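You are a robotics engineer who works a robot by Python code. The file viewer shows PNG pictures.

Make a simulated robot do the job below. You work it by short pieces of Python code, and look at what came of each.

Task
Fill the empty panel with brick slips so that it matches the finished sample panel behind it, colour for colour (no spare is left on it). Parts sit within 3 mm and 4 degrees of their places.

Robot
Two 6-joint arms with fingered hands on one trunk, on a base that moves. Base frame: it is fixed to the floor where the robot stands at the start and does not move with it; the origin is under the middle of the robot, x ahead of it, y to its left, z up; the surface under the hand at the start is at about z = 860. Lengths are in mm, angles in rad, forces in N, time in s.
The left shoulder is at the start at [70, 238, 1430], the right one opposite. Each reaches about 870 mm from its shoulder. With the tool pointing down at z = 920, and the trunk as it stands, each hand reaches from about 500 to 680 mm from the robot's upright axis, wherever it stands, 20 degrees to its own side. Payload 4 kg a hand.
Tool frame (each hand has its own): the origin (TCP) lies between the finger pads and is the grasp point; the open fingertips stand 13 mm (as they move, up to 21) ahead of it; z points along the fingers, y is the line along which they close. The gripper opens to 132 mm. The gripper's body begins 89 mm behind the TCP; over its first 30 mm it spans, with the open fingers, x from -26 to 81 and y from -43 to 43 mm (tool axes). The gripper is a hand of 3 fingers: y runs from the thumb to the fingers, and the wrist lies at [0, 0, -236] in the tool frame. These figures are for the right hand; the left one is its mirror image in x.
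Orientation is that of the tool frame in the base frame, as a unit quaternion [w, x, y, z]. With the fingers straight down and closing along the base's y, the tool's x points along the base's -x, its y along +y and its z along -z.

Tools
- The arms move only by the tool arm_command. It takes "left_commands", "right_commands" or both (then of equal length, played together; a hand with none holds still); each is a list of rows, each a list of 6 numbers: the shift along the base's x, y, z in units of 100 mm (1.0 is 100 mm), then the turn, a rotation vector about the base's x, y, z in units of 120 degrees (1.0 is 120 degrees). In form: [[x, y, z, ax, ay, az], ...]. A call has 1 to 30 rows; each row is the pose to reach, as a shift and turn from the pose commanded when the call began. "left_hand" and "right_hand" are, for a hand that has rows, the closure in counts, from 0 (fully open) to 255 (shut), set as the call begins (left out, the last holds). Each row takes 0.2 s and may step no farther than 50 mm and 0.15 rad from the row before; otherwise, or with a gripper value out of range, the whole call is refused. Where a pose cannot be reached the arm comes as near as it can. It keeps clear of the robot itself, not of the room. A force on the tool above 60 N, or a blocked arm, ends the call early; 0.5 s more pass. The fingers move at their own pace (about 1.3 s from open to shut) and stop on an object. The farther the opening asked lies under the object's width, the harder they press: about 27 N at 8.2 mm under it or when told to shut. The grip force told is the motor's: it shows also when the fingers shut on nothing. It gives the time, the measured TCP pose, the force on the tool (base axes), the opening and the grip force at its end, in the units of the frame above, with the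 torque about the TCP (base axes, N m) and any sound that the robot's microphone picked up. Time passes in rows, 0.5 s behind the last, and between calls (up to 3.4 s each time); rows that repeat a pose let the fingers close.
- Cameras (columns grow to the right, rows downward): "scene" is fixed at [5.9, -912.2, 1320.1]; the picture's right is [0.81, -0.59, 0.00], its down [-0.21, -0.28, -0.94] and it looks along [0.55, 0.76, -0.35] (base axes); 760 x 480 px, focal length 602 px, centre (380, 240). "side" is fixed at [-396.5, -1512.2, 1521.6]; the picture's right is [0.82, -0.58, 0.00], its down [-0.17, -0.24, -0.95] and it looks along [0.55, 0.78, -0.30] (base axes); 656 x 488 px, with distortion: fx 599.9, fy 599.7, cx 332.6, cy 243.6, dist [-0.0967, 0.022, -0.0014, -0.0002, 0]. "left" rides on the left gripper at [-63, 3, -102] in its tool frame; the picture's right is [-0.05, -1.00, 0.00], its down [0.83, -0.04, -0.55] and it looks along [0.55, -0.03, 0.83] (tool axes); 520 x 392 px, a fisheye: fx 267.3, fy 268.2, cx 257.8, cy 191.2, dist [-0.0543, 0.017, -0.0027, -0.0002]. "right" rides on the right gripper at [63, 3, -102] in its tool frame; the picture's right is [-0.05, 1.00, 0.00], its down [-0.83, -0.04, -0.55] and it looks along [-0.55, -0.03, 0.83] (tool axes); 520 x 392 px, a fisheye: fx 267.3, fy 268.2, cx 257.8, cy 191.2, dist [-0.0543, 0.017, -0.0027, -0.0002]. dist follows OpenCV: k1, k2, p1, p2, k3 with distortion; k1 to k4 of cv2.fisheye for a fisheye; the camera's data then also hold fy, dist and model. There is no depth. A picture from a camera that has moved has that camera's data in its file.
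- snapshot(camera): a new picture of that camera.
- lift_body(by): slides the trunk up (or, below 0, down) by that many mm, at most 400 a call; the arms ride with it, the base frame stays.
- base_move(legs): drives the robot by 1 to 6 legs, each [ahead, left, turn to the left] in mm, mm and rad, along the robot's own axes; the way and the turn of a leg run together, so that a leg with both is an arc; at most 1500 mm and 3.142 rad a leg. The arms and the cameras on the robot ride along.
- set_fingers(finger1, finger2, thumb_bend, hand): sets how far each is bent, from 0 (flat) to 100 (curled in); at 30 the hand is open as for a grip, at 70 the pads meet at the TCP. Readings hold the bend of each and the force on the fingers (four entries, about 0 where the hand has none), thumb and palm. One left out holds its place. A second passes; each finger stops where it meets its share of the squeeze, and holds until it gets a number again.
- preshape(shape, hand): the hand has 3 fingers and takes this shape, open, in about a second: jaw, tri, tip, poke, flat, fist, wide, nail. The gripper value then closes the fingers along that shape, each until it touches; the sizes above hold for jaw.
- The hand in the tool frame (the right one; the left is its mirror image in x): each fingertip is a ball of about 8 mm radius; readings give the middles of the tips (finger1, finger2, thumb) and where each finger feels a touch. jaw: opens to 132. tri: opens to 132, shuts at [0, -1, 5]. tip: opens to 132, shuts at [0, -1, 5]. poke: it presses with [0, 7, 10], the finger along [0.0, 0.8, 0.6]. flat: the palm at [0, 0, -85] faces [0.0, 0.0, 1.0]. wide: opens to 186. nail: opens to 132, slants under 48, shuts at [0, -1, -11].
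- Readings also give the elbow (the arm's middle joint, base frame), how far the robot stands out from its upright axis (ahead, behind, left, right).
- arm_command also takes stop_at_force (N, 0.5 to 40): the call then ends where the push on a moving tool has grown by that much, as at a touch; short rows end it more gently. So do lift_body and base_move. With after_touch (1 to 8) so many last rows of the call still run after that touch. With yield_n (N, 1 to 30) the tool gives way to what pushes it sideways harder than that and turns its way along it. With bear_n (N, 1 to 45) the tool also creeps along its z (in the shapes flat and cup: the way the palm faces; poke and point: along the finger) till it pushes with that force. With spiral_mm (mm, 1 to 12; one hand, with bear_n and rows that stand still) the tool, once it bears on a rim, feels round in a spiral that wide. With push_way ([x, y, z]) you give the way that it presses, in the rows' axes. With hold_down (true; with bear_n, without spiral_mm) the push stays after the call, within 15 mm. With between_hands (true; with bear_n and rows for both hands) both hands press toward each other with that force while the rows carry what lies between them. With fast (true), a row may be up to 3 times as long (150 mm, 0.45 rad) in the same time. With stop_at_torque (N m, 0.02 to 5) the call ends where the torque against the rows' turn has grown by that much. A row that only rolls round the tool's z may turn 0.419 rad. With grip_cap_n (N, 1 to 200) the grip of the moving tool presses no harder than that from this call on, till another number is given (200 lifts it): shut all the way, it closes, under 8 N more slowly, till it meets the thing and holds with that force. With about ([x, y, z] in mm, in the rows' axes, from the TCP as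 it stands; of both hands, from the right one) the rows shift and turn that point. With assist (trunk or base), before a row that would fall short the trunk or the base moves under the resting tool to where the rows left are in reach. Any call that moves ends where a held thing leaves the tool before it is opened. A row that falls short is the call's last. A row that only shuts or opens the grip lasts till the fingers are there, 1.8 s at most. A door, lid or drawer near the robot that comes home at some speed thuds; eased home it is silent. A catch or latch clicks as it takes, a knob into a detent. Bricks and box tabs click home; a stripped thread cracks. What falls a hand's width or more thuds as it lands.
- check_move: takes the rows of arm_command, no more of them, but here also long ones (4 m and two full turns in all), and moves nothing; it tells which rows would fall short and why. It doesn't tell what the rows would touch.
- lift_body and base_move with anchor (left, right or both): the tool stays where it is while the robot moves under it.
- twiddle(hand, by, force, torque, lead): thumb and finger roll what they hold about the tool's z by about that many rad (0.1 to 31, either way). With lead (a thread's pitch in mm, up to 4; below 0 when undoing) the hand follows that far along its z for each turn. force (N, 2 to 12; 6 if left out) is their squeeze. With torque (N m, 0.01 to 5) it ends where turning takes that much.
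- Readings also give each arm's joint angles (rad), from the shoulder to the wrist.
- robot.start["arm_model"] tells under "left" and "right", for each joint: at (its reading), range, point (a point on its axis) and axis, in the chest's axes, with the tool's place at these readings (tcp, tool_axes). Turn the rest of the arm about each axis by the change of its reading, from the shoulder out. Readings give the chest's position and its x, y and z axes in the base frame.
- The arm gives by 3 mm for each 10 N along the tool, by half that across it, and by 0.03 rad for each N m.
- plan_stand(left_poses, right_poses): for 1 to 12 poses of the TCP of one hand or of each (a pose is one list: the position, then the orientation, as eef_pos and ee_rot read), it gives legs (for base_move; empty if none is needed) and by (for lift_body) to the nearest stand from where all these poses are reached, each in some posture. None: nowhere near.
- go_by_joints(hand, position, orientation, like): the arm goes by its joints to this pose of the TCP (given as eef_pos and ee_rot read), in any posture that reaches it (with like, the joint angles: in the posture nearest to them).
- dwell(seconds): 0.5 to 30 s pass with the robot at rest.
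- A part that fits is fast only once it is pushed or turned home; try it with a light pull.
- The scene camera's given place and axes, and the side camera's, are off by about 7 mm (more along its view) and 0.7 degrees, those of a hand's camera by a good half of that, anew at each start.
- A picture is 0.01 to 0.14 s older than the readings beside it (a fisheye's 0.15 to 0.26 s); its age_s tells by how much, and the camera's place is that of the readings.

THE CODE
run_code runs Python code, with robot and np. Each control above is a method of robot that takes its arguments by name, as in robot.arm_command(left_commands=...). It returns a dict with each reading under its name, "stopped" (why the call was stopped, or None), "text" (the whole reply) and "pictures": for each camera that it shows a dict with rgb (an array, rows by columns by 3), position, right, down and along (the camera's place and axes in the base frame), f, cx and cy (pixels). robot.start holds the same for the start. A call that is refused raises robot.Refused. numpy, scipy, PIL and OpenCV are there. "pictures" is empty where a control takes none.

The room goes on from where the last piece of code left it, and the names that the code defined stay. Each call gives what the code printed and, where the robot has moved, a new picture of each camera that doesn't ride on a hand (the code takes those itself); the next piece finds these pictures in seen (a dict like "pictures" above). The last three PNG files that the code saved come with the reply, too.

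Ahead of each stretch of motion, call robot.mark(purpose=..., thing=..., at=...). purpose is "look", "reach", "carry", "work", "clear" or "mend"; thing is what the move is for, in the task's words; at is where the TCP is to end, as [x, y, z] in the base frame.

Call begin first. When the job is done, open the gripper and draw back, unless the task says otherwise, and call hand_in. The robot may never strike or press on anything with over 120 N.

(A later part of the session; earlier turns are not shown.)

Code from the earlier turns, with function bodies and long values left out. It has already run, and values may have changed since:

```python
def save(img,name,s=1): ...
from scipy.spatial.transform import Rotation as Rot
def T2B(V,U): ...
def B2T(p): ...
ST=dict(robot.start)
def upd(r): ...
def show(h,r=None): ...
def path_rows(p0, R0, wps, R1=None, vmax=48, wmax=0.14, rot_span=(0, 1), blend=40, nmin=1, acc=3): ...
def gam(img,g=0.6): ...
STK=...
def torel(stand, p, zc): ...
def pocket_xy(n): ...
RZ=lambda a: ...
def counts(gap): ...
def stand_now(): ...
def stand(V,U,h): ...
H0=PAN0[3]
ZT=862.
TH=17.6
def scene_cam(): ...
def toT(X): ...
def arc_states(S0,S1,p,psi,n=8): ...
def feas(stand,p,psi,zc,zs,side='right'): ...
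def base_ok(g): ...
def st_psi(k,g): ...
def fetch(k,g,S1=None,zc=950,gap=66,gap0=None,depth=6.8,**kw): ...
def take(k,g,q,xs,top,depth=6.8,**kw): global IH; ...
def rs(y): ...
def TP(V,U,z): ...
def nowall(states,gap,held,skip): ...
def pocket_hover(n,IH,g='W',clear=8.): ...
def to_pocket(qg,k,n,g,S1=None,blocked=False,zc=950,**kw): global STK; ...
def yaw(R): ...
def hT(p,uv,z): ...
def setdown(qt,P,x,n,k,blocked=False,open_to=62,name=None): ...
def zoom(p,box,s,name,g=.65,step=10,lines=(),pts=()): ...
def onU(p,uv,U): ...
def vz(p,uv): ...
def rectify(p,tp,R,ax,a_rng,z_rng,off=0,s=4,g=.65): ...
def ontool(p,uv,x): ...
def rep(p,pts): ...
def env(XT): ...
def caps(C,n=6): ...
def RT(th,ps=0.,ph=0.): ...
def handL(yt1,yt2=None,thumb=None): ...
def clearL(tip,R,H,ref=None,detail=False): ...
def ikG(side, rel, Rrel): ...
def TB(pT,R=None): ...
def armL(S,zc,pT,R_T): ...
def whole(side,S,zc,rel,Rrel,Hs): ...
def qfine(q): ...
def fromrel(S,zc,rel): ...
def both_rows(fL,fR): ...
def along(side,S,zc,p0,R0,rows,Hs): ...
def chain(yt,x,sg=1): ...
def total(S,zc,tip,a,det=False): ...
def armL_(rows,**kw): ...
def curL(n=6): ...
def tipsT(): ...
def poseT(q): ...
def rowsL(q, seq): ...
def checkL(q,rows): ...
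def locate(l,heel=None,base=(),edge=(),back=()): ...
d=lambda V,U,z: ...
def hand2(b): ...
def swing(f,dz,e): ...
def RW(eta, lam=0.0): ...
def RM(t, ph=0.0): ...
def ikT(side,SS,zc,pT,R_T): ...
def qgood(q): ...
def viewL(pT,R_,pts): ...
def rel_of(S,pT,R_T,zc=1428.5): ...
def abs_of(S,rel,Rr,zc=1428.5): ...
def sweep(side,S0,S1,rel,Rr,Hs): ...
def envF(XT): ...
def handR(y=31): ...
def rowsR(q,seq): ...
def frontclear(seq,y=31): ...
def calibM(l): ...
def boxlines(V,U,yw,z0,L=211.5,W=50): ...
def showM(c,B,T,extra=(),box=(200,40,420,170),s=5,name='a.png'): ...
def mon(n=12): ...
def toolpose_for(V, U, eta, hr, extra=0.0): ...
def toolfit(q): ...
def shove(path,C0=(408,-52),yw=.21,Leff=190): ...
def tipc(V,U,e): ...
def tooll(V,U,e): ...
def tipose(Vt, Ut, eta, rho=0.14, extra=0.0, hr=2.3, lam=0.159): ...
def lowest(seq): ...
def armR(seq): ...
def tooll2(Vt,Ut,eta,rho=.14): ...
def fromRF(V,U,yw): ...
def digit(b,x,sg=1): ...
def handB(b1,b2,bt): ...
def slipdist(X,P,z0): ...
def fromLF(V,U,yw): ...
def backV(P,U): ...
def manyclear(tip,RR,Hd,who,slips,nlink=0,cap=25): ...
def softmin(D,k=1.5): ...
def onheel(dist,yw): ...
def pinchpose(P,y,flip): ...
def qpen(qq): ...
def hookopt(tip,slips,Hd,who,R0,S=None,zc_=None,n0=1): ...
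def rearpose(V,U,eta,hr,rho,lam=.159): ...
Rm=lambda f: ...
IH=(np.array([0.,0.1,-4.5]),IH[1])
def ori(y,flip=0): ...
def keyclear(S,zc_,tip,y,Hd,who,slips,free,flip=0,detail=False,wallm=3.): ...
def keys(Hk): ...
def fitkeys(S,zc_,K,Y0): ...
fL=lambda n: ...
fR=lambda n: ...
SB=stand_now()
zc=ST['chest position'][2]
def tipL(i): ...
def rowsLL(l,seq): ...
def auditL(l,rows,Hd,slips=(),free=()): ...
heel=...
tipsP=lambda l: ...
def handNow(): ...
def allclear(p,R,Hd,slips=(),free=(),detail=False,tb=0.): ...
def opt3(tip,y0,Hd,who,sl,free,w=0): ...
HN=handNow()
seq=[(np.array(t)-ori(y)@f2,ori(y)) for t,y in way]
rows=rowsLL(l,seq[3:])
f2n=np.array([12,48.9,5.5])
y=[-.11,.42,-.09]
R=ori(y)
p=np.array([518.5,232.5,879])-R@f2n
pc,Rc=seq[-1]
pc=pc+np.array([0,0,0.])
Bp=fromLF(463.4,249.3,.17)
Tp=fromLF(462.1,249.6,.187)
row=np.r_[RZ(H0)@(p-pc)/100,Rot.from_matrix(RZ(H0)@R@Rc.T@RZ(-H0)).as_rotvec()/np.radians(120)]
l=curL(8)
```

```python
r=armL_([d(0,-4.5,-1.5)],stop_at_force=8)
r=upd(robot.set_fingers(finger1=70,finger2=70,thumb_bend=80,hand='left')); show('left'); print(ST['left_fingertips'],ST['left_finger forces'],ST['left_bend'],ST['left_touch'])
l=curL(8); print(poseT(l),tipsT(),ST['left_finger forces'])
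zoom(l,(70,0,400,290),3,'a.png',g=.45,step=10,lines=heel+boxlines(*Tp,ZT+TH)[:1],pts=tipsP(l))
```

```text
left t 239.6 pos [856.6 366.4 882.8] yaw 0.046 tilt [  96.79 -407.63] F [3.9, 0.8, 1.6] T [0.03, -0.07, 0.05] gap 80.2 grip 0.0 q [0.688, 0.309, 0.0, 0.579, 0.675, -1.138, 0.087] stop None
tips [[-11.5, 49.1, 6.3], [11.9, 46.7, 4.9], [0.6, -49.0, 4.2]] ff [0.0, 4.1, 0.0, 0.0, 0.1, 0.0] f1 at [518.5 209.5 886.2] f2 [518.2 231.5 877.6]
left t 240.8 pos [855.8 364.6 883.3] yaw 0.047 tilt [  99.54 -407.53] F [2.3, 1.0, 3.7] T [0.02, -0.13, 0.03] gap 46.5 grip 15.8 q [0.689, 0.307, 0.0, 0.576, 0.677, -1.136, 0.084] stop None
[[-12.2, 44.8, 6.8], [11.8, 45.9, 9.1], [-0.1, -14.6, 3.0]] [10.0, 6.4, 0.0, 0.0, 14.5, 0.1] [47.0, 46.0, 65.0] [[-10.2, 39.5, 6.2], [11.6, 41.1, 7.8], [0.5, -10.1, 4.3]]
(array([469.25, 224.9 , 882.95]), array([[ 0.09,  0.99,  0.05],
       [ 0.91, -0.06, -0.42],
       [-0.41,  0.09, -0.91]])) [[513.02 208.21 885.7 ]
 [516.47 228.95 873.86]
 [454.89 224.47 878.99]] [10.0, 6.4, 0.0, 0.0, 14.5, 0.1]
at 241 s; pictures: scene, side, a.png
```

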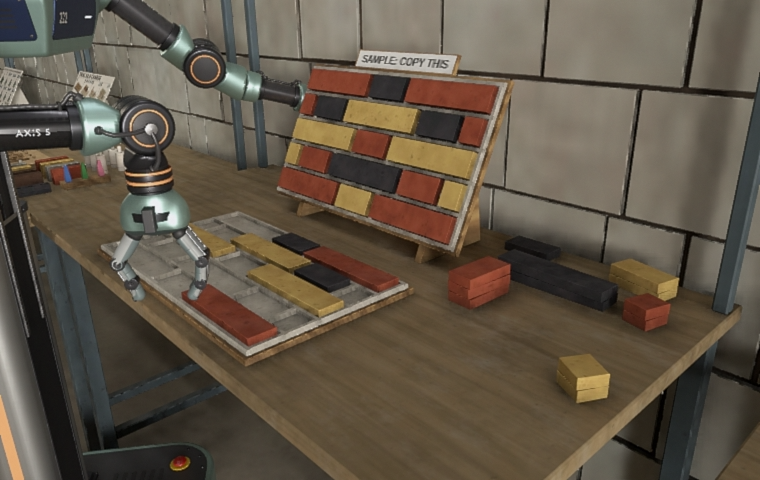

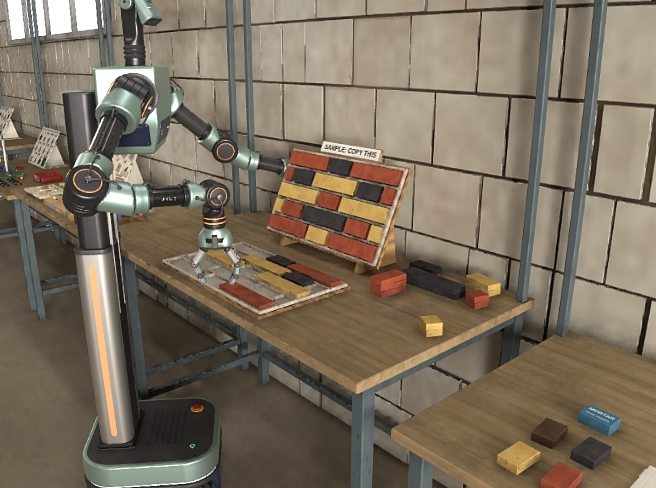

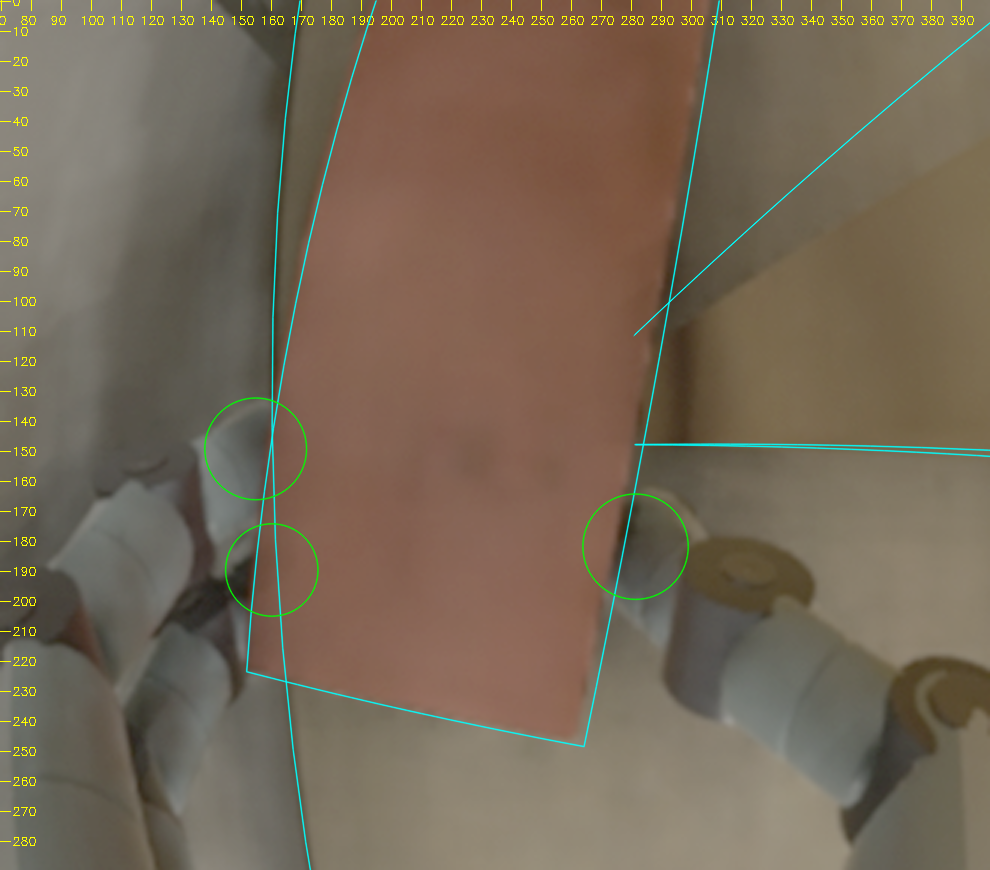

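```python
cR=np.array([0,15.5,5.]); p0,R0=poseT(l); c0=p0+R0@cR; print(c0)
def pullseq(W): return [(np.array([c0[0]+dv,c0[1]+du,c0[2]+dz])-RZ(a)@R0@cR,RZ(a)@R0) for dv,du,dz,a in W]
W=[(.5,5,.6,.012),(.8,14,1,.035),(.8,28,1.2,.062),(.5,44,1.2,.09),(0,54,1.2,.105)]
seq=pullseq(W); rows=auditL(l,rowsLL(l,seq),handNow())
robot.mark(purpose='work',thing='two long red brick slips: pull them out from behind the sample',at=TB(pullseq([(-12,190,1.2,.3)])[0][0]).round(0).tolist())
r=armL_(rows,stop_at_force=14)
l=curL(8); print(poseT(l),ST['left_finger forces'])
zoom(l,(70,0,400,290),3,'a.png',g=.45,step=10,lines=heel,pts=tipsP(l))
```

```text
[484.93 221.85 879.76]
clear {'f2/wall': 2.8, 'f2/table': 4.5, 'f1/wall': 4.9, 'body/support': 7.7, 'thumb/table': 9.6, 'thumb/support': 12.5, 'arm/sample': 13.4} q [ 0.57  0.3   0.    0.47  0.68 -1.14  0.05] [ 0.74  0.39  0.    0.72  0.74 -1.09  0.17]
left t 243.3 pos [848.7 413.2 885. ] yaw 0.144 tilt [ 132.93 -395.77] F [1.0, -3.9, 0.0] T [-0.08, 0.06, -0.02] gap 46.6 grip 16.2 q [0.532, 0.393, 0.0, 0.796, 0.745, -1.18, 0.206] stop None
tips [[-12.2, 44.8, 6.8], [12.0, 44.7, 10.4], [-0.1, -14.6, 3.0]] ff [9.8, 6.4, 0.1, 0.0, 15.7, 0.0] f1 at [512.6 261.4 886.9] f2 [512.9 282.  873.7]
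(array([467.44, 273.74, 884.44]), array([[ 0.  ,  1.  ,  0.09],
       [ 0.91,  0.03, -0.41],
       [-0.41,  0.08, -0.91]])) [9.8, 6.4, 0.1, 0.0, 15.7, 0.0]
at 243 s; pictures: scene, side, a.png
```

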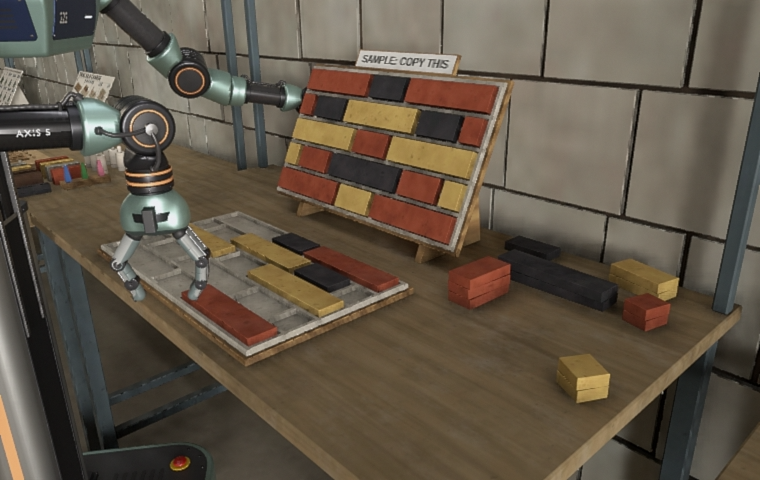

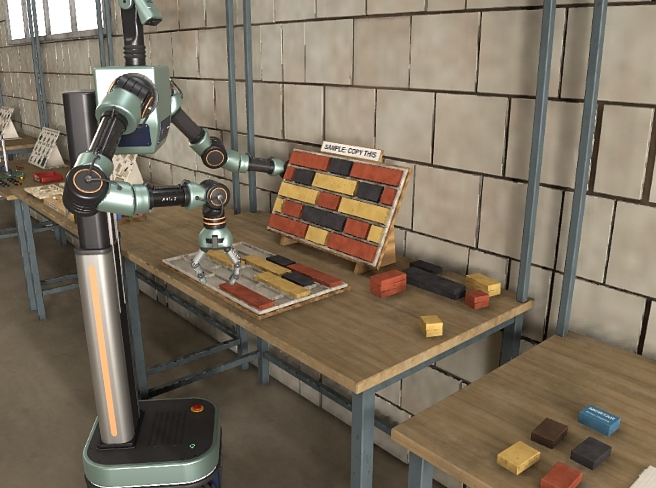

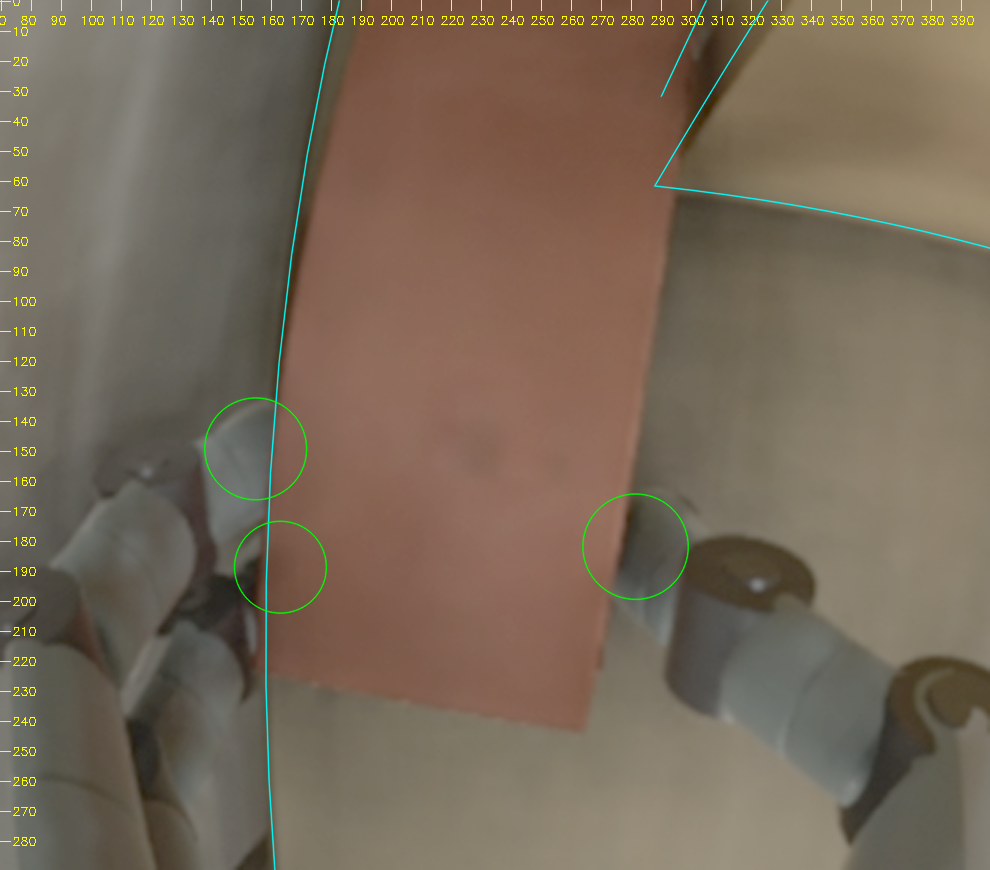

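```python
for nm,uv,z in [('T LF top',(264,243),ZT+2*TH),('T front',(292,85),ZT+2*TH),('T back',(188,2),ZT+2*TH),('T back',(161,140),ZT+2*TH),('B LF top',(270.5,222.5),ZT+TH)]: print(nm,hT(l,uv,z))
p0,R0=poseT(l); c0=p0+R0@cR; print(c0)
rw=path_rows(c0,np.eye(3),[np.array([481,465,c0[2]]),np.array([300,475,c0[2]]),np.array([150,440,c0[2]])],None,vmax=24,blend=[95,70]); Cs=c0+rw[:,:3]*100
def tractrix(c0,Cs,yw,L):
    out=[]; c=c0[:2].copy()
    for n in Cs[:,:2]:
        for f in range(10):
            dv=(n-c)/(10-f); yw+=(dv@np.array([np.cos(yw),-np.sin(yw)]))/L; c=c+dv
        out.append(yw)
    return np.array(out)
yw0=.085; yws=tractrix(c0,Cs,yw0,175); 
seq=[(c-RZ(yw0-y_)@R0@cR,RZ(yw0-y_)@R0) for c,y_ in zip(Cs,yws)]
for c,y_ in list(zip(Cs,yws))[::2]+[(Cs[-1],yws[-1])]:
    a=np.array([np.sin(y_),np.cos(y_)]); b=np.array([np.cos(y_),-np.sin(y_)]); print(c[:2].round(0),'%.2f'%y_,'trailing corners',(c[:2]-a*190-25*b).round(0),(c[:2]-a*190+25*b).round(0))
rows=auditL(l,rowsLL(l,seq),handNow()); print(len(rows))
```

```text
T LF top [458.3 295.8 897.2]
T front [453.2 231.1 897.2]
T back [502.2 191.4 897.2]
T back [505.1 257.  897.2]
B LF top [456.2 291.8 879.6]
[483.32 272.23 881.14]
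[483. 280.] 0.08 trailing corners [443.  93.] [493.  89.]
[483. 319.] 0.06 trailing corners [446. 131.] [496. 128.]
[482. 366.] 0.04 trailing corners [449. 178.] [499. 176.]
[476. 413.] -0.00 trailing corners [451. 223.] [501. 223.]
[449. 451.] -0.14 trailing corners [451. 259.] [500. 266.]
[406. 468.] -0.36 trailing corners [449. 282.] [496. 299.]
[359. 472.] -0.59 trailing corners [443. 300.] [485. 327.]
[312. 471.] -0.80 trailing corners [430. 320.] [465. 356.]
[265. 466.] -0.99 trailing corners [410. 340.] [437. 382.]
[219. 456.] -1.16 trailing corners [383. 358.] [403. 404.]
[173. 445.] -1.31 trailing corners [350. 372.] [363. 420.]
[150. 440.] -1.37 trailing corners [331. 377.] [341. 426.]
[150. 440.] -1.37 trailing corners [331. 377.] [341. 426.]
clear {'f2/table': 3.7, 'f1/wall': 7.8, 'f2/wall': 7.9, 'thumb/table': 10.6} q [-0.74  0.2  -0.    0.72 -0.19 -1.17  0.12] [ 0.56  0.85 -0.    2.16  1.13 -0.79  2.27]
23
at 243 s; pictures: scene, side
```

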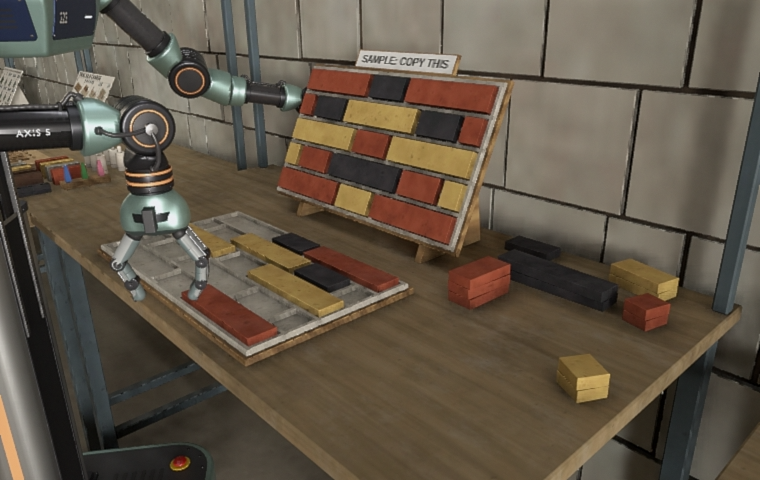

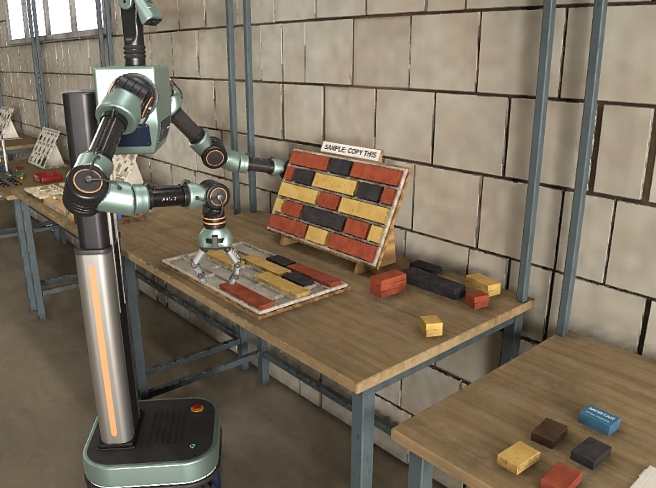

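```python
k=int(np.argmax(Cs[:,1]>405))+1; print(k,Cs[k-1])
seqA=[(p+np.array([min(2,.7*(i+1)),0,0]),R) for i,(p,R) in enumerate(seq[:k])]
rowsA=rowsLL(l,seqA); r=armL_(rowsA)
l2=curL(8); print(poseT(l2),ST['left_finger forces'])
zoom(l2,(70,0,400,290),3,'a.png',g=.45,step=10,lines=heel,pts=tipsP(l2))
```

```text
7 [475.52 412.9  881.14]
left t 245.2 pos [828.  551.6 883.6] yaw 0.226 tilt [ 162.63 -385.7 ] F [0.1, -2.3, -0.8] T [-0.01, 0.09, -0.02] gap 46.6 grip 15.6 q [0.307, 0.649, 0.0, 0.916, 1.047, -1.162, 0.168] stop None
tips [[-12.2, 44.8, 6.8], [12.0, 44.7, 10.4], [0.3, -16.0, 3.4]] ff [9.4, 6.2, 0.1, 0.0, 16.3, 0.0] f1 at [507.8 405.9 886.2] f2 [506.3 426.5 872.9]
(array([461.68, 414.52, 883.81]), array([[-0.07,  0.99,  0.12],
       [ 0.91,  0.12, -0.4 ],
       [-0.41,  0.08, -0.91]])) [9.4, 6.2, 0.1, 0.0, 16.3, 0.0]
at 245 s; pictures: scene, side, a.png
```

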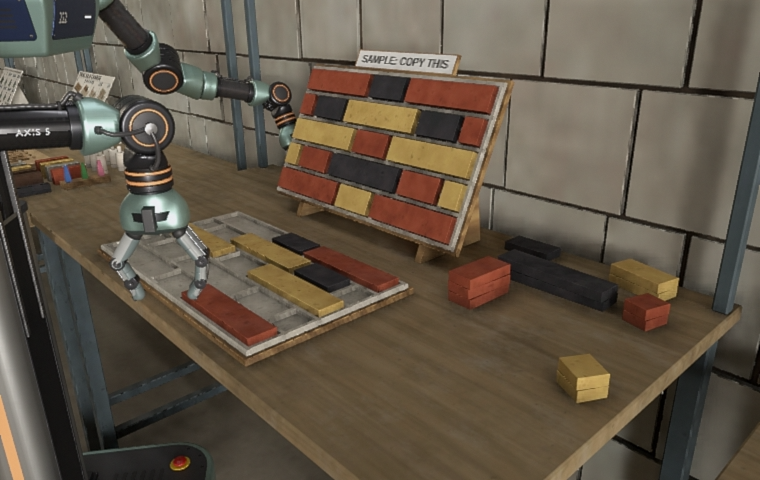

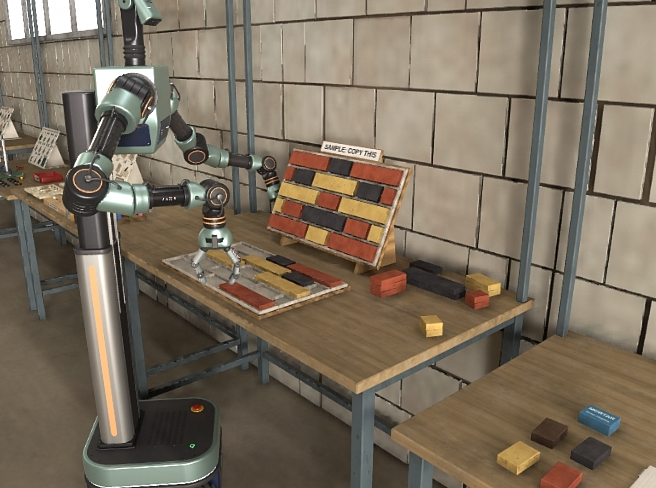

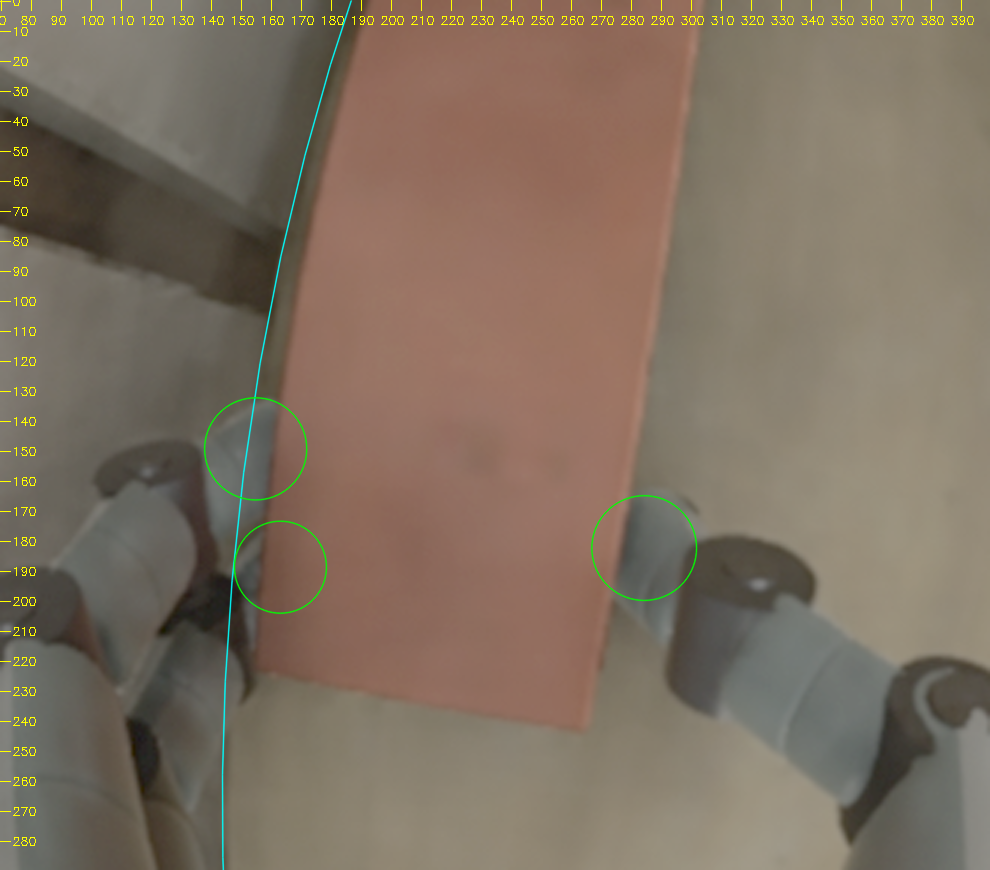

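```python
def rebase(rows,last):
    R_=Rot.from_rotvec(last[3:]*np.radians(120)); return np.array([np.r_[rw[:3]-last[:3],(Rot.from_rotvec(rw[3:]*np.radians(120))*R_.inv()).as_rotvec()/np.radians(120)] for rw in rows])
rowsB=rebase(rowsLL(l,seq[k:]),rowsA[-1]); rowsB=np.r_[rowsB[:1]*.4,rowsB]
robot.mark(purpose='carry',thing='two long red brick slips, to the free table beside the panel',at=TB(seq[-1][0]).round(0).tolist())
r=armL_(rowsB)
l=curL(8); print(poseT(l),ST['left_finger forces'])
zoom(l,(70,0,400,290),3,'a.png',g=.45,step=10,pts=tipsP(l))
```

```text
left t 249.0 pos [512.3 531.7 884.2] yaw 1.597 tilt [413.73  85.68] F [2.9, 0.3, 0.7] T [-0.03, -0.02, -0.04] gap 46.6 grip 16.6 q [-0.768, 0.215, 0.0, 2.176, -0.188, -1.108, 2.288] stop None
tips [[-12.2, 44.8, 6.8], [12.0, 44.7, 10.4], [0.3, -16.0, 3.4]] ff [9.9, 6.7, 0.0, 0.1, 16.2, 0.1] f1 at [163.  471.6 886.7] f2 [142.7 474.2 873.4]
(array([145.41, 428.13, 884.2 ]), array([[-0.9 ,  0.08,  0.42],
       [ 0.11,  0.99,  0.04],
       [-0.41,  0.08, -0.91]])) [9.9, 6.7, 0.0, 0.1, 16.2, 0.1]
at 249 s; pictures: scene, side, a.png
```

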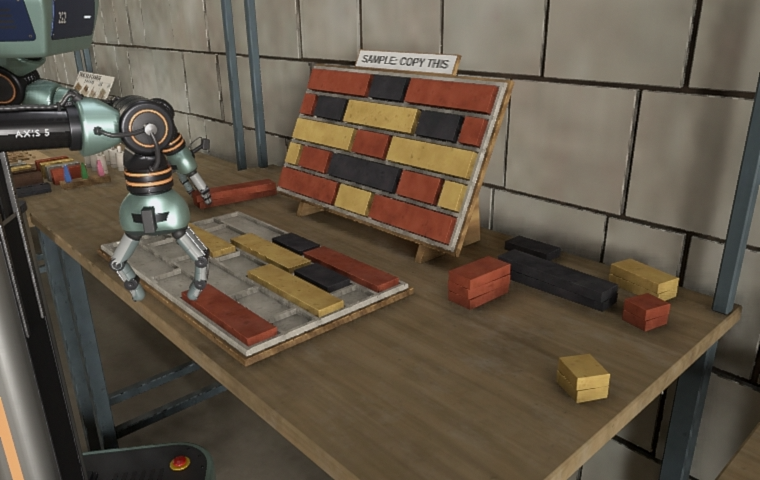

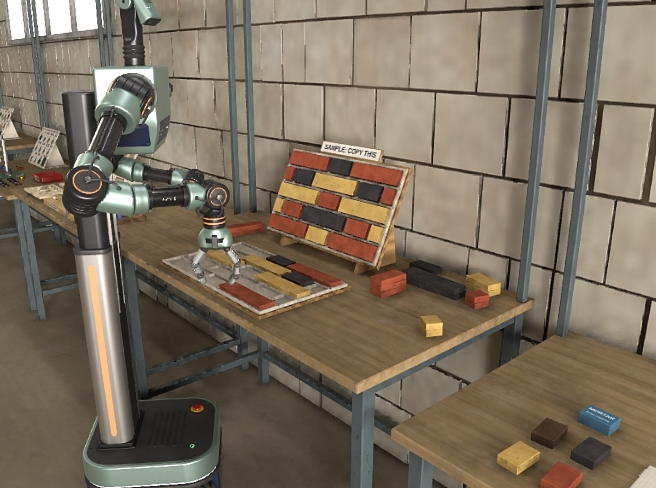

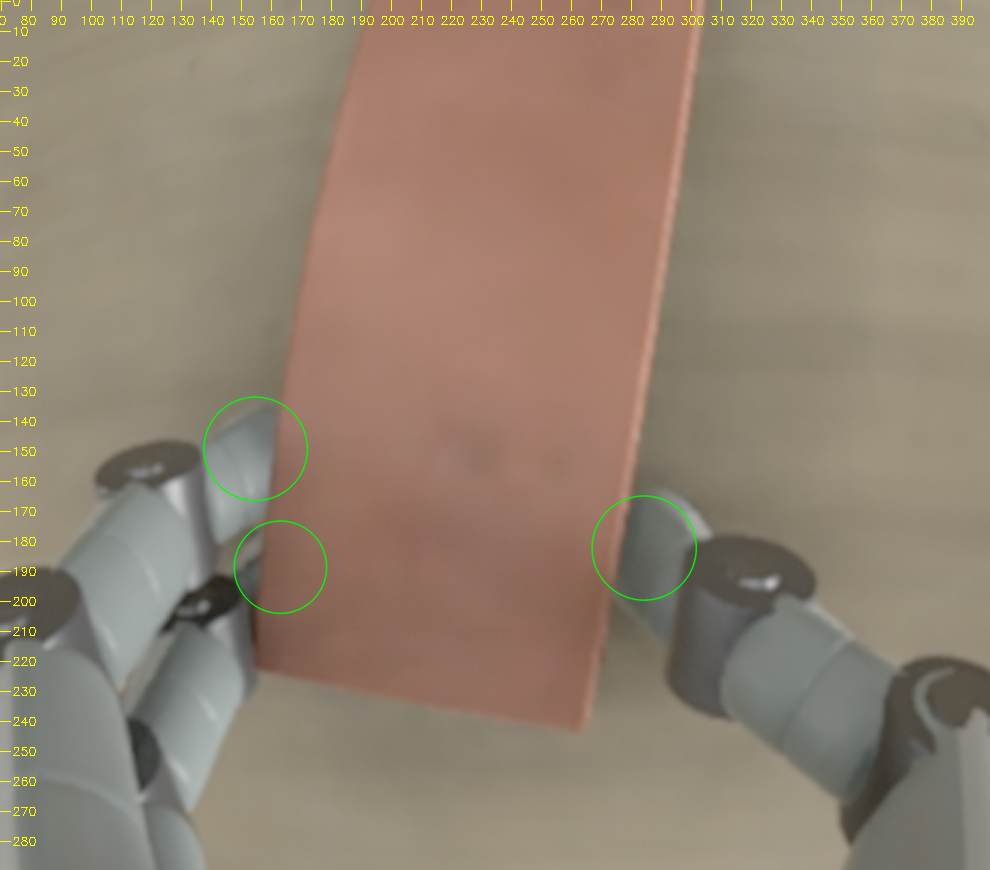

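```python
A_=hT(l,(264.5,243),ZT+2*TH+1); B_=hT(l,(155,222.5),ZT+2*TH+1); C_=hT(l,(301,2),ZT+2*TH+1); D_=hT(l,(191,2),ZT+2*TH+1); print(A_,B_,C_,D_)
e0=(A_+B_)[:2]/2; ax_=(C_-A_+D_-B_)[:2]; ax_/=np.linalg.norm(ax_); cen=e0+105.75*ax_; psiS=H0+np.arctan2(ax_[1],ax_[0])+np.pi/2; print(cen,psiS)
print(STK['RL'],STK['YL']); STK['YL']['n']=0
STK['RL'].update(c=np.r_[T2B(*cen),psiS],n=2)
G2=np.array([(v,u,h) for v in np.arange(-640,-225,15) for u in np.arange(-100,340,15) for h in np.arange(0,1.25,.08)]); G2=G2[base_ok(G2)&base_ok(G2*[1,-1,-1])]
GS2=np.array([stand(*a) for a in G2]); zc=1428.5
mS=feas(GS2,STK['RL']['c'],st_psi('RL','W'),zc,(878,945)); m5=feas(GS2,pocket_xy('5L'),H0,zc,(893,935)); m1=feas(GS2,pocket_xy('1L'),H0,zc,(893,935))
for nm,m in [('stack',mS),('stack+5L',mS&m5),('stack+1L',mS&m1),('1L',m1),('5L+1L',m5&m1)]:
    print(nm,m.sum(),(G2[m].min(0),G2[m].max(0)) if m.any() else '')
m=mS&m5; dd=np.linalg.norm(GS2[m][:,:2]-SB[:2],axis=1)+450*abs(GS2[m][:,2]-SB[2]); print(G2[m][np.argsort(dd)[:12]].round(2))
```

```text
[122.8 421.4 898.2] [131.3 468.8 898.2] [225.9 402.7 898.2] [230.3 451.2 898.2]
[231.13 426.4 ] 1.501644874765714
{'k': 'L', 'n': 0, 's': [(68, 487), (190, 455), (583, 735), (443, 782)], 'r': [(800, 445), (780, 540), (337, 502), (342, 402)], 'b': [(448, 890), (580, 838), (66, 577)], 'c': array([ 499.5 , -348.  ,   -0.09])} {'k': 'L', 'n': 0, 's': [(655, 428), (712, 376), (1357, 535), (1315, 598)], 'r': [(546, 742), (574, 835), (217, 936), (178, 868)], 'b': [(648, 570), (1298, 752)], 'c': array([ 705.08, -449.38,    0.32])}
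stack 1016 (array([-520.  ,    5.  ,    0.56]), array([-265. ,  335. ,    1.2]))
stack+5L 163 (array([-415.  ,    5.  ,    0.56]), array([-280. ,  290. ,    1.2]))
stack+1L 0 
1L 1382 (array([-640.  , -100.  ,    0.16]), array([-445. ,  335. ,    1.2]))
5L+1L 729 (array([-625.  , -100.  ,    0.24]), array([-445. ,  335. ,    1.2]))
[[-355.    290.      0.56]
 [-325.    290.      0.64]
 [-325.    275.      0.64]
 [-370.    290.      0.56]
 [-370.    275.      0.56]
 [-340.    290.      0.64]
 [-340.    275.      0.64]
 [-340.    260.      0.64]
 [-385.    290.      0.56]
 [-340.    245.      0.64]
 [-355.    290.      0.64]
 [-355.    275.      0.64]]
at 249 s; pictures: none, as the robot has not moved
```

```python
SB=stand_now(); relp=torel(SB,l['tp'],zc)[0]; Rrel0=RZ(-SB[2])@l['tR']; print(relp,Rrel0.round(2))
relP=np.array([400,290,1010-1430.5]); RrelP=RZ(-.35)@Rrel0; print(ikG('left',relP[None],RrelP[None]).round(2))
pP,RP=abs_of(SB,relP,RrelP,zc); print(toT(pP))
rows=path_rows(l['tp'],l['tR'],[l['tp']+RZ(H0)@[-4,0,62],pP],RP,blend=28,rot_span=(.3,1),vmax=45)
Tp=[cen[0],cen[1],-(psiS-H0)]; auditL(l,rows,handB(38,38,38),[(Tp,ZT),(Tp,ZT+TH)])
sc=scene_cam() ; 
for uv in [(100,178),(70,183),(45,193),(105,148)]: print(uv,hT(sc,uv,862))
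robot.mark(purpose='clear',thing='two long red brick slips',at=pP.round(0).tolist())
r=armL_([[0]*6],left_hand=counts(102)); r=armL_(rows)
l=curL(4); save(gam(l['rgb'],.7),'a.png',2)
```

```text
[ 255.8   335.35 -546.3 ] [[-0.82 -0.48  0.33]
 [-0.4   0.88  0.26]
 [-0.41  0.08 -0.91]]
[[-0.28  0.15 -0.    2.29 -0.01 -1.6   1.77]]
[[ 241.    311.02 1010.  ]]
clear {'f2/slip1': 12.8} q [-0.79  0.14 -0.    2.21 -0.18 -1.6   1.77] [-0.28  0.27 -0.    2.38 -0.02 -1.14  2.3 ]
(100, 178) [ 60.2 922.4 862. ]
(70, 183) [-23.9 926.9 862. ]
(45, 193) [-108.4  863.9  862. ]
(105, 148) [ 230.9 1363.2  862. ]
left t 251.3 pos [512.  531.1 883.7] yaw 1.595 tilt [412.04  85.29] F [0.1, -0.4, -0.1] T [0.01, 0.0, 0.0] gap 105.7 grip 0.1 q [-0.766, 0.209, 0.0, 2.169, -0.188, -1.107, 2.281] stop None
tips [[-12.0, 59.1, 5.3], [12.1, 61.1, 4.7], [-0.4, -60.3, 3.8]] ff [0.1, 0.1, 0.1, 0.0, 0.0, 0.0] f1 at [163.  485.2 887.9] f2 [141.2 489.8 878.6]
left t 253.3 pos [ 620.8  425.  1009.3] yaw 1.250 tilt [411.76 -50.72] F [0.3, 0.1, 1.1] T [0.0, 0.0, 0.02] gap 103.5 grip 0.0 q [-0.279, 0.15, 0.0, 2.299, -0.028, -1.623, 1.772] stop None
tips [[-12.0, 59.1, 5.3], [11.1, 59.3, 5.4], [-0.4, -60.3, 3.8]] ff [0.1, 0.0, 0.0, 0.0, 0.0, 0.0] f1 at [ 277.9  358.8 1013.5] f2 [ 259.2  368.5 1004.1]
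at 253 s; pictures: scene, side, a.png
```

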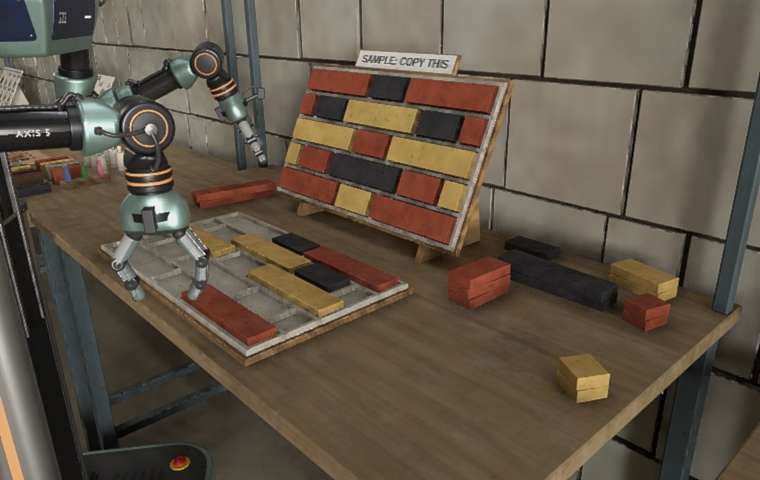

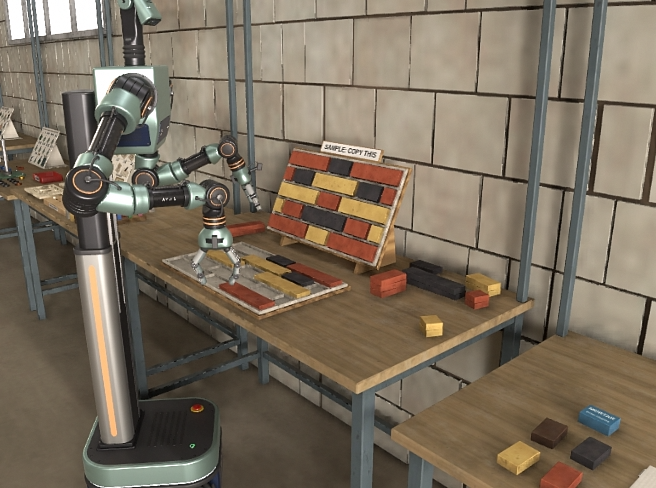

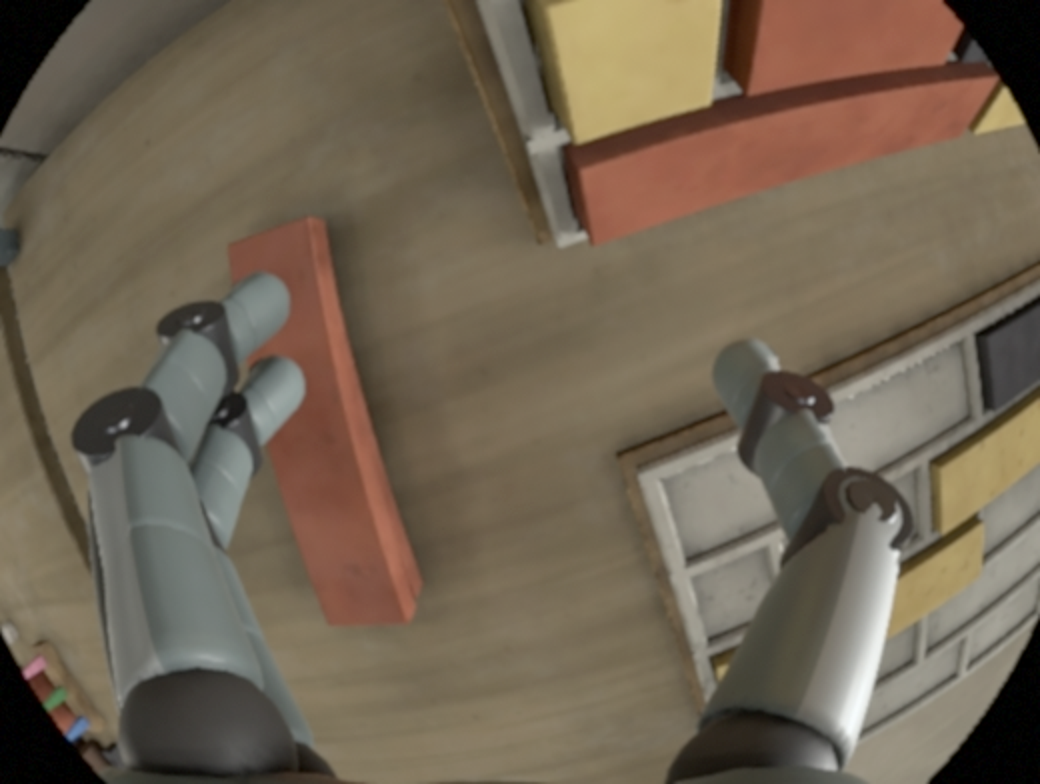

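```python
HLs_=np.vstack(list(handB(38,38,38).values()))
def drivecheck(S0,S1):
    A=[a[0] for a in arc_states(S0,S1,np.zeros(3),0,n=10)]; G=np.array([np.r_[B2T(s[:2]),s[2]-H0] for s in A])
    ok=base_ok(G)&base_ok(G*[1,-1,-1]); print('base ok',ok.all(),'left',sweep('left',S0,S1,relP,RrelP,HLs_)[1]); return ok.all()
S1=stand(-345,265,.68); drivecheck(stand_now(),S1)
print(feas(S1,STK['RL']['c'],st_psi('RL','W'),zc,(878,945)),feas(S1,pocket_xy('5L'),H0,zc,(893,940)),st_psi('RL','W'))
q,xs,top=fetch('RL','W',S1,zc=945)
```

```text
base ok True left {'sample': 65.7}
[ True] [ True] 1.5016448747657138
clearance (35.3, 'sample') share before the drive 0.6
right t 255.1 pos [ 396.1 -105.4  944.5] yaw -0.045 tilt [-2.83  0.06] F [1.5, 0.6, 0.3] T [-0.01, 0.01, 0.04] gap 59.6 grip 0.0 q [0.101, 0.164, 0.0, 1.773, 0.169, -1.874, -0.398] stop None
drive [-96.53 -22.69   1.26] aim [ 42.49 315.97   0.79] got [42.4, 318.7, 0.795] t 258.8 stop None
right t 260.0 pos [597.6 540.  945.7] yaw 1.499 tilt [-4.14 -3.85] F [0.9, 0.5, 1.2] T [0.02, 0.03, -0.02] gap 59.6 grip 0.1 q [0.429, 0.0, 0.0, 1.339, 0.0, -1.772, -0.705] stop None
RL [598.15 540.7    1.49 898.55] moved [ 0.4   1.85 -0.01] dz 1.3 [(1, 40, -0.01, 0.14), (2, 16, 0.01, 0.14), (3, 46, 0.01, 0.06)]
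at 260 s; pictures: scene, side, a.png
```

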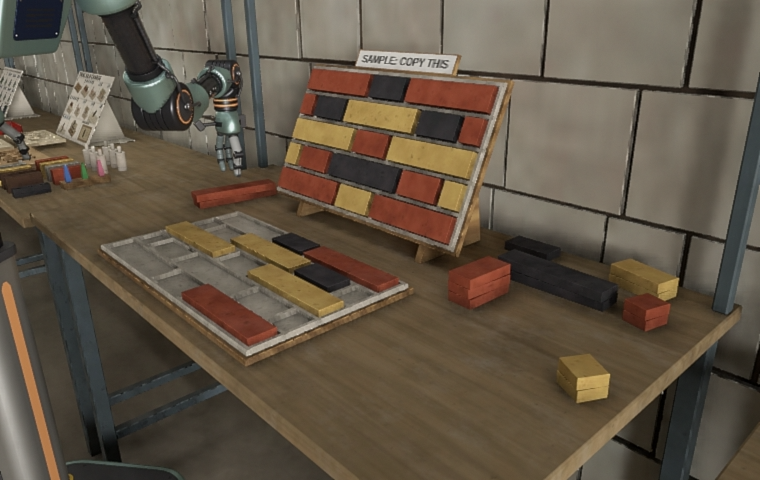

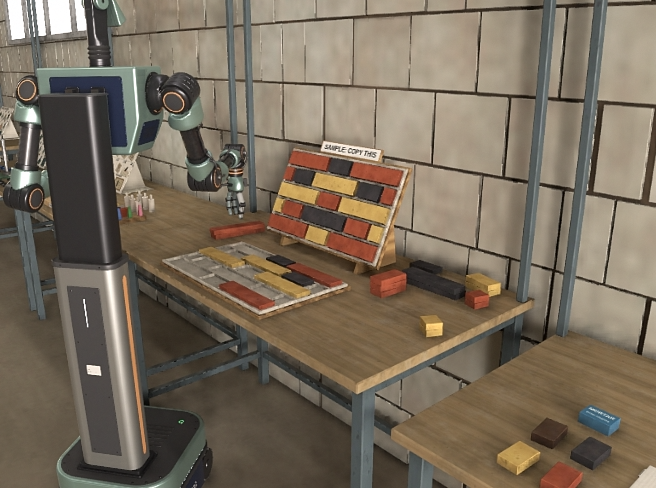

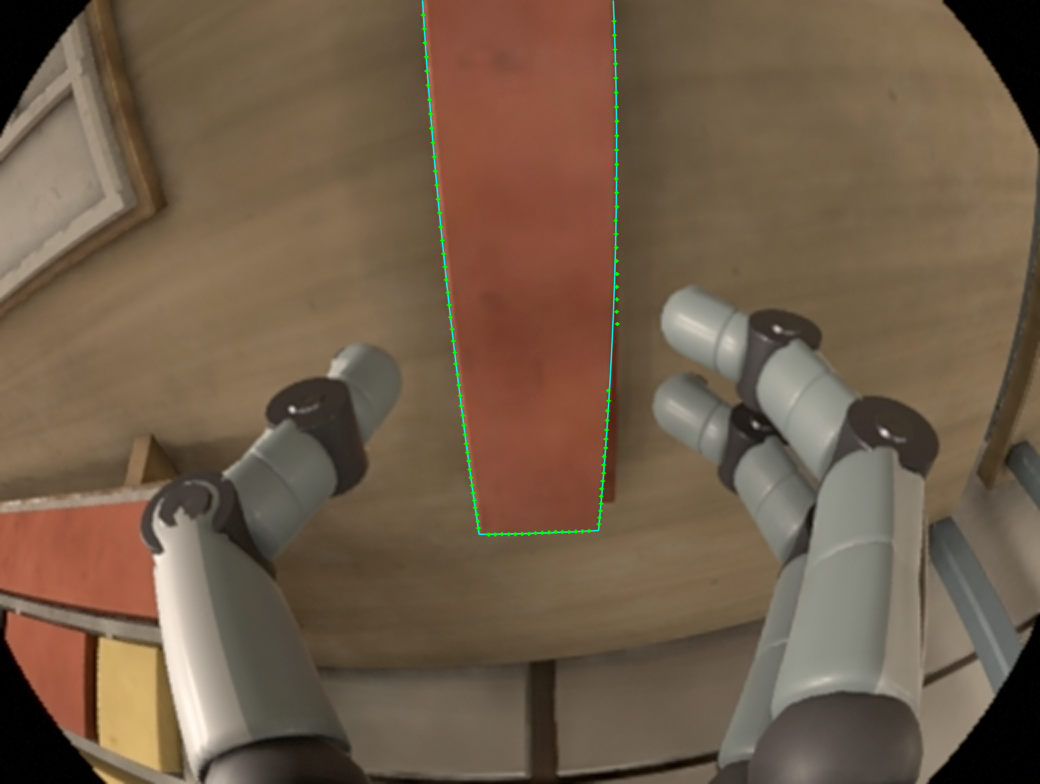

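```python
qg=take('RL','W',q,xs,top,depth=7.3)
assert ST['right_grasp_force']>20 and abs(IH[0][0])<4
qt,P,x,info=to_pocket(qg,'RL','5L','W',None,False,zc=930)
```

```text
grasp shift [  0.51   0.66 -50.59] -0.006
right t 261.1 pos [597.4 537.5 893.2] yaw 1.499 tilt [-4.14 -3.85] F [0.6, -0.3, -0.3] T [0.02, -0.01, -0.08] gap 59.6 grip 0.2 q [0.424, 0.003, 0.0, 1.187, 0.003, -1.614, -0.705] stop None
right t 262.8 pos [597.3 537.8 893.4] yaw 1.499 tilt [-2.    0.07] F [0.1, 1.3, 0.5] T [0.08, 0.01, -0.02] gap 45.7 grip 27.7 q [0.422, 0.003, 0.0, 1.189, 0.005, -1.613, -0.705] stop None
in hand [-0.3   1.12 -2.81] yaw -0.0059 [(1, 29, -0.02, 0.13), (2, 16, -0.01, 0.1), (3, 39, 0.01, 0.05)] tips [[11.3, 32.4, 4.7], [-12.0, 31.0, 4.7], [0.1, -29.0, 3.0]] [12.4, 13.0, 0.1, 0.1, 24.5, 0.0]
clearance (-8.8, 'sample')
Traceback (most recent call last):
  File "code201", line 4, in <module>
    qt,P,x,info=to_pocket(qg,'RL','5L','W',None,False,zc=930)
                ~~~~~~~~~^^^^^^^^^^^^^^^^^^^^^^^^^^^^^^^^^^^^
  File "code82", line 11, in to_pocket
    try: transfer(qg,S1,tgt,psi,zc,held[1]-5,held,**kw)
         ~~~~~~~~^^^^^^^^^^^^^^^^^^^^^^^^^^^^^^^^^^^^^^
  File "code63", line 11, in transfer
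    assert c[0]>=minc
           ^^^^^^^^^^
AssertionError
at 263 s; pictures: scene, side, a.png
```

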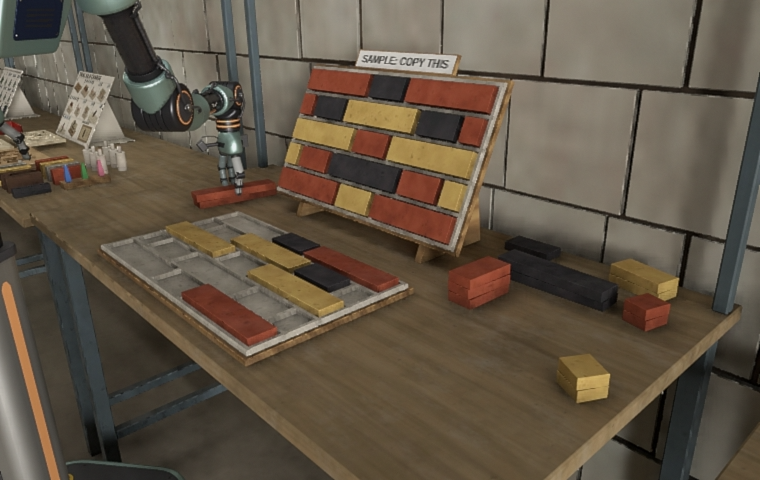

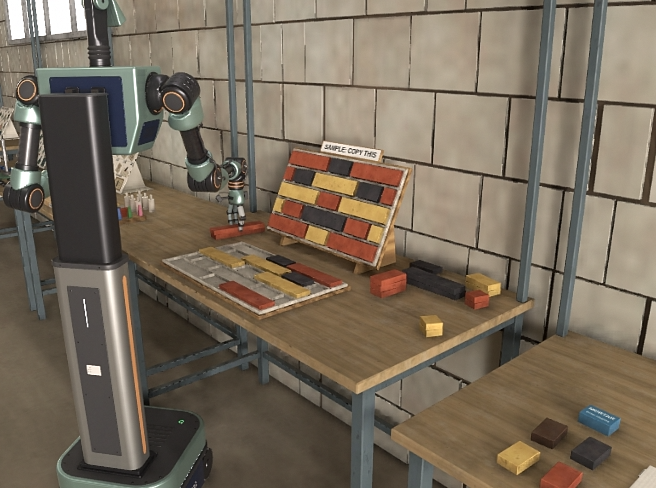

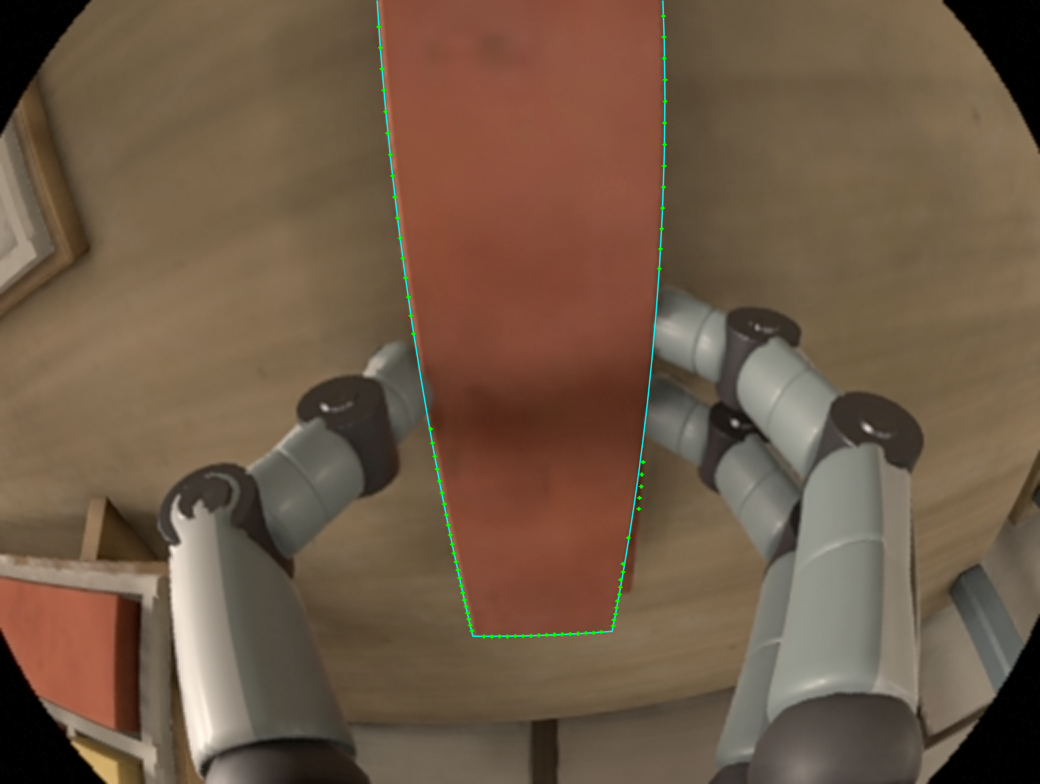

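```python
print(STK['RL']['n'])
qt,P,x,info=to_pocket(qg,'RL','5L','W',None,False,zc=930,via=[(135,350)])
```

```text
2
clearance (16.5, 'sample')
right t 266.2 pos [521.1 269.8 900.9] yaw 0.108 tilt [-5.5  -3.13] F [-0.8, 0.1, -2.9] T [-0.01, 0.01, -0.03] gap 45.4 grip 27.2 q [-0.419, 0.665, 0.0, 1.995, 0.604, -1.499, 0.944] stop None
panel dV,dU [-0.65 -0.26] dz -1.06 dyaw 0.0015 tilt [-0.    1.48] sd [0.36 0.22 0.51] ribs 5 10 slip pts 41 med [0.29, 0.19]
held in hand [-1.81  1.13 -1.83] was [-0.3   1.12 -2.81] yaw in hand -0.0063 pitch,roll [5.69 8.55] [(1, 32, 0.06, 0.12), (2, 16, -0.04, 0.15), (3, 39, 0.06, 0.1)]
aim [-2.92  1.07] 0.0098 underside 6.5
at 266 s; pictures: scene, side, b.png
```

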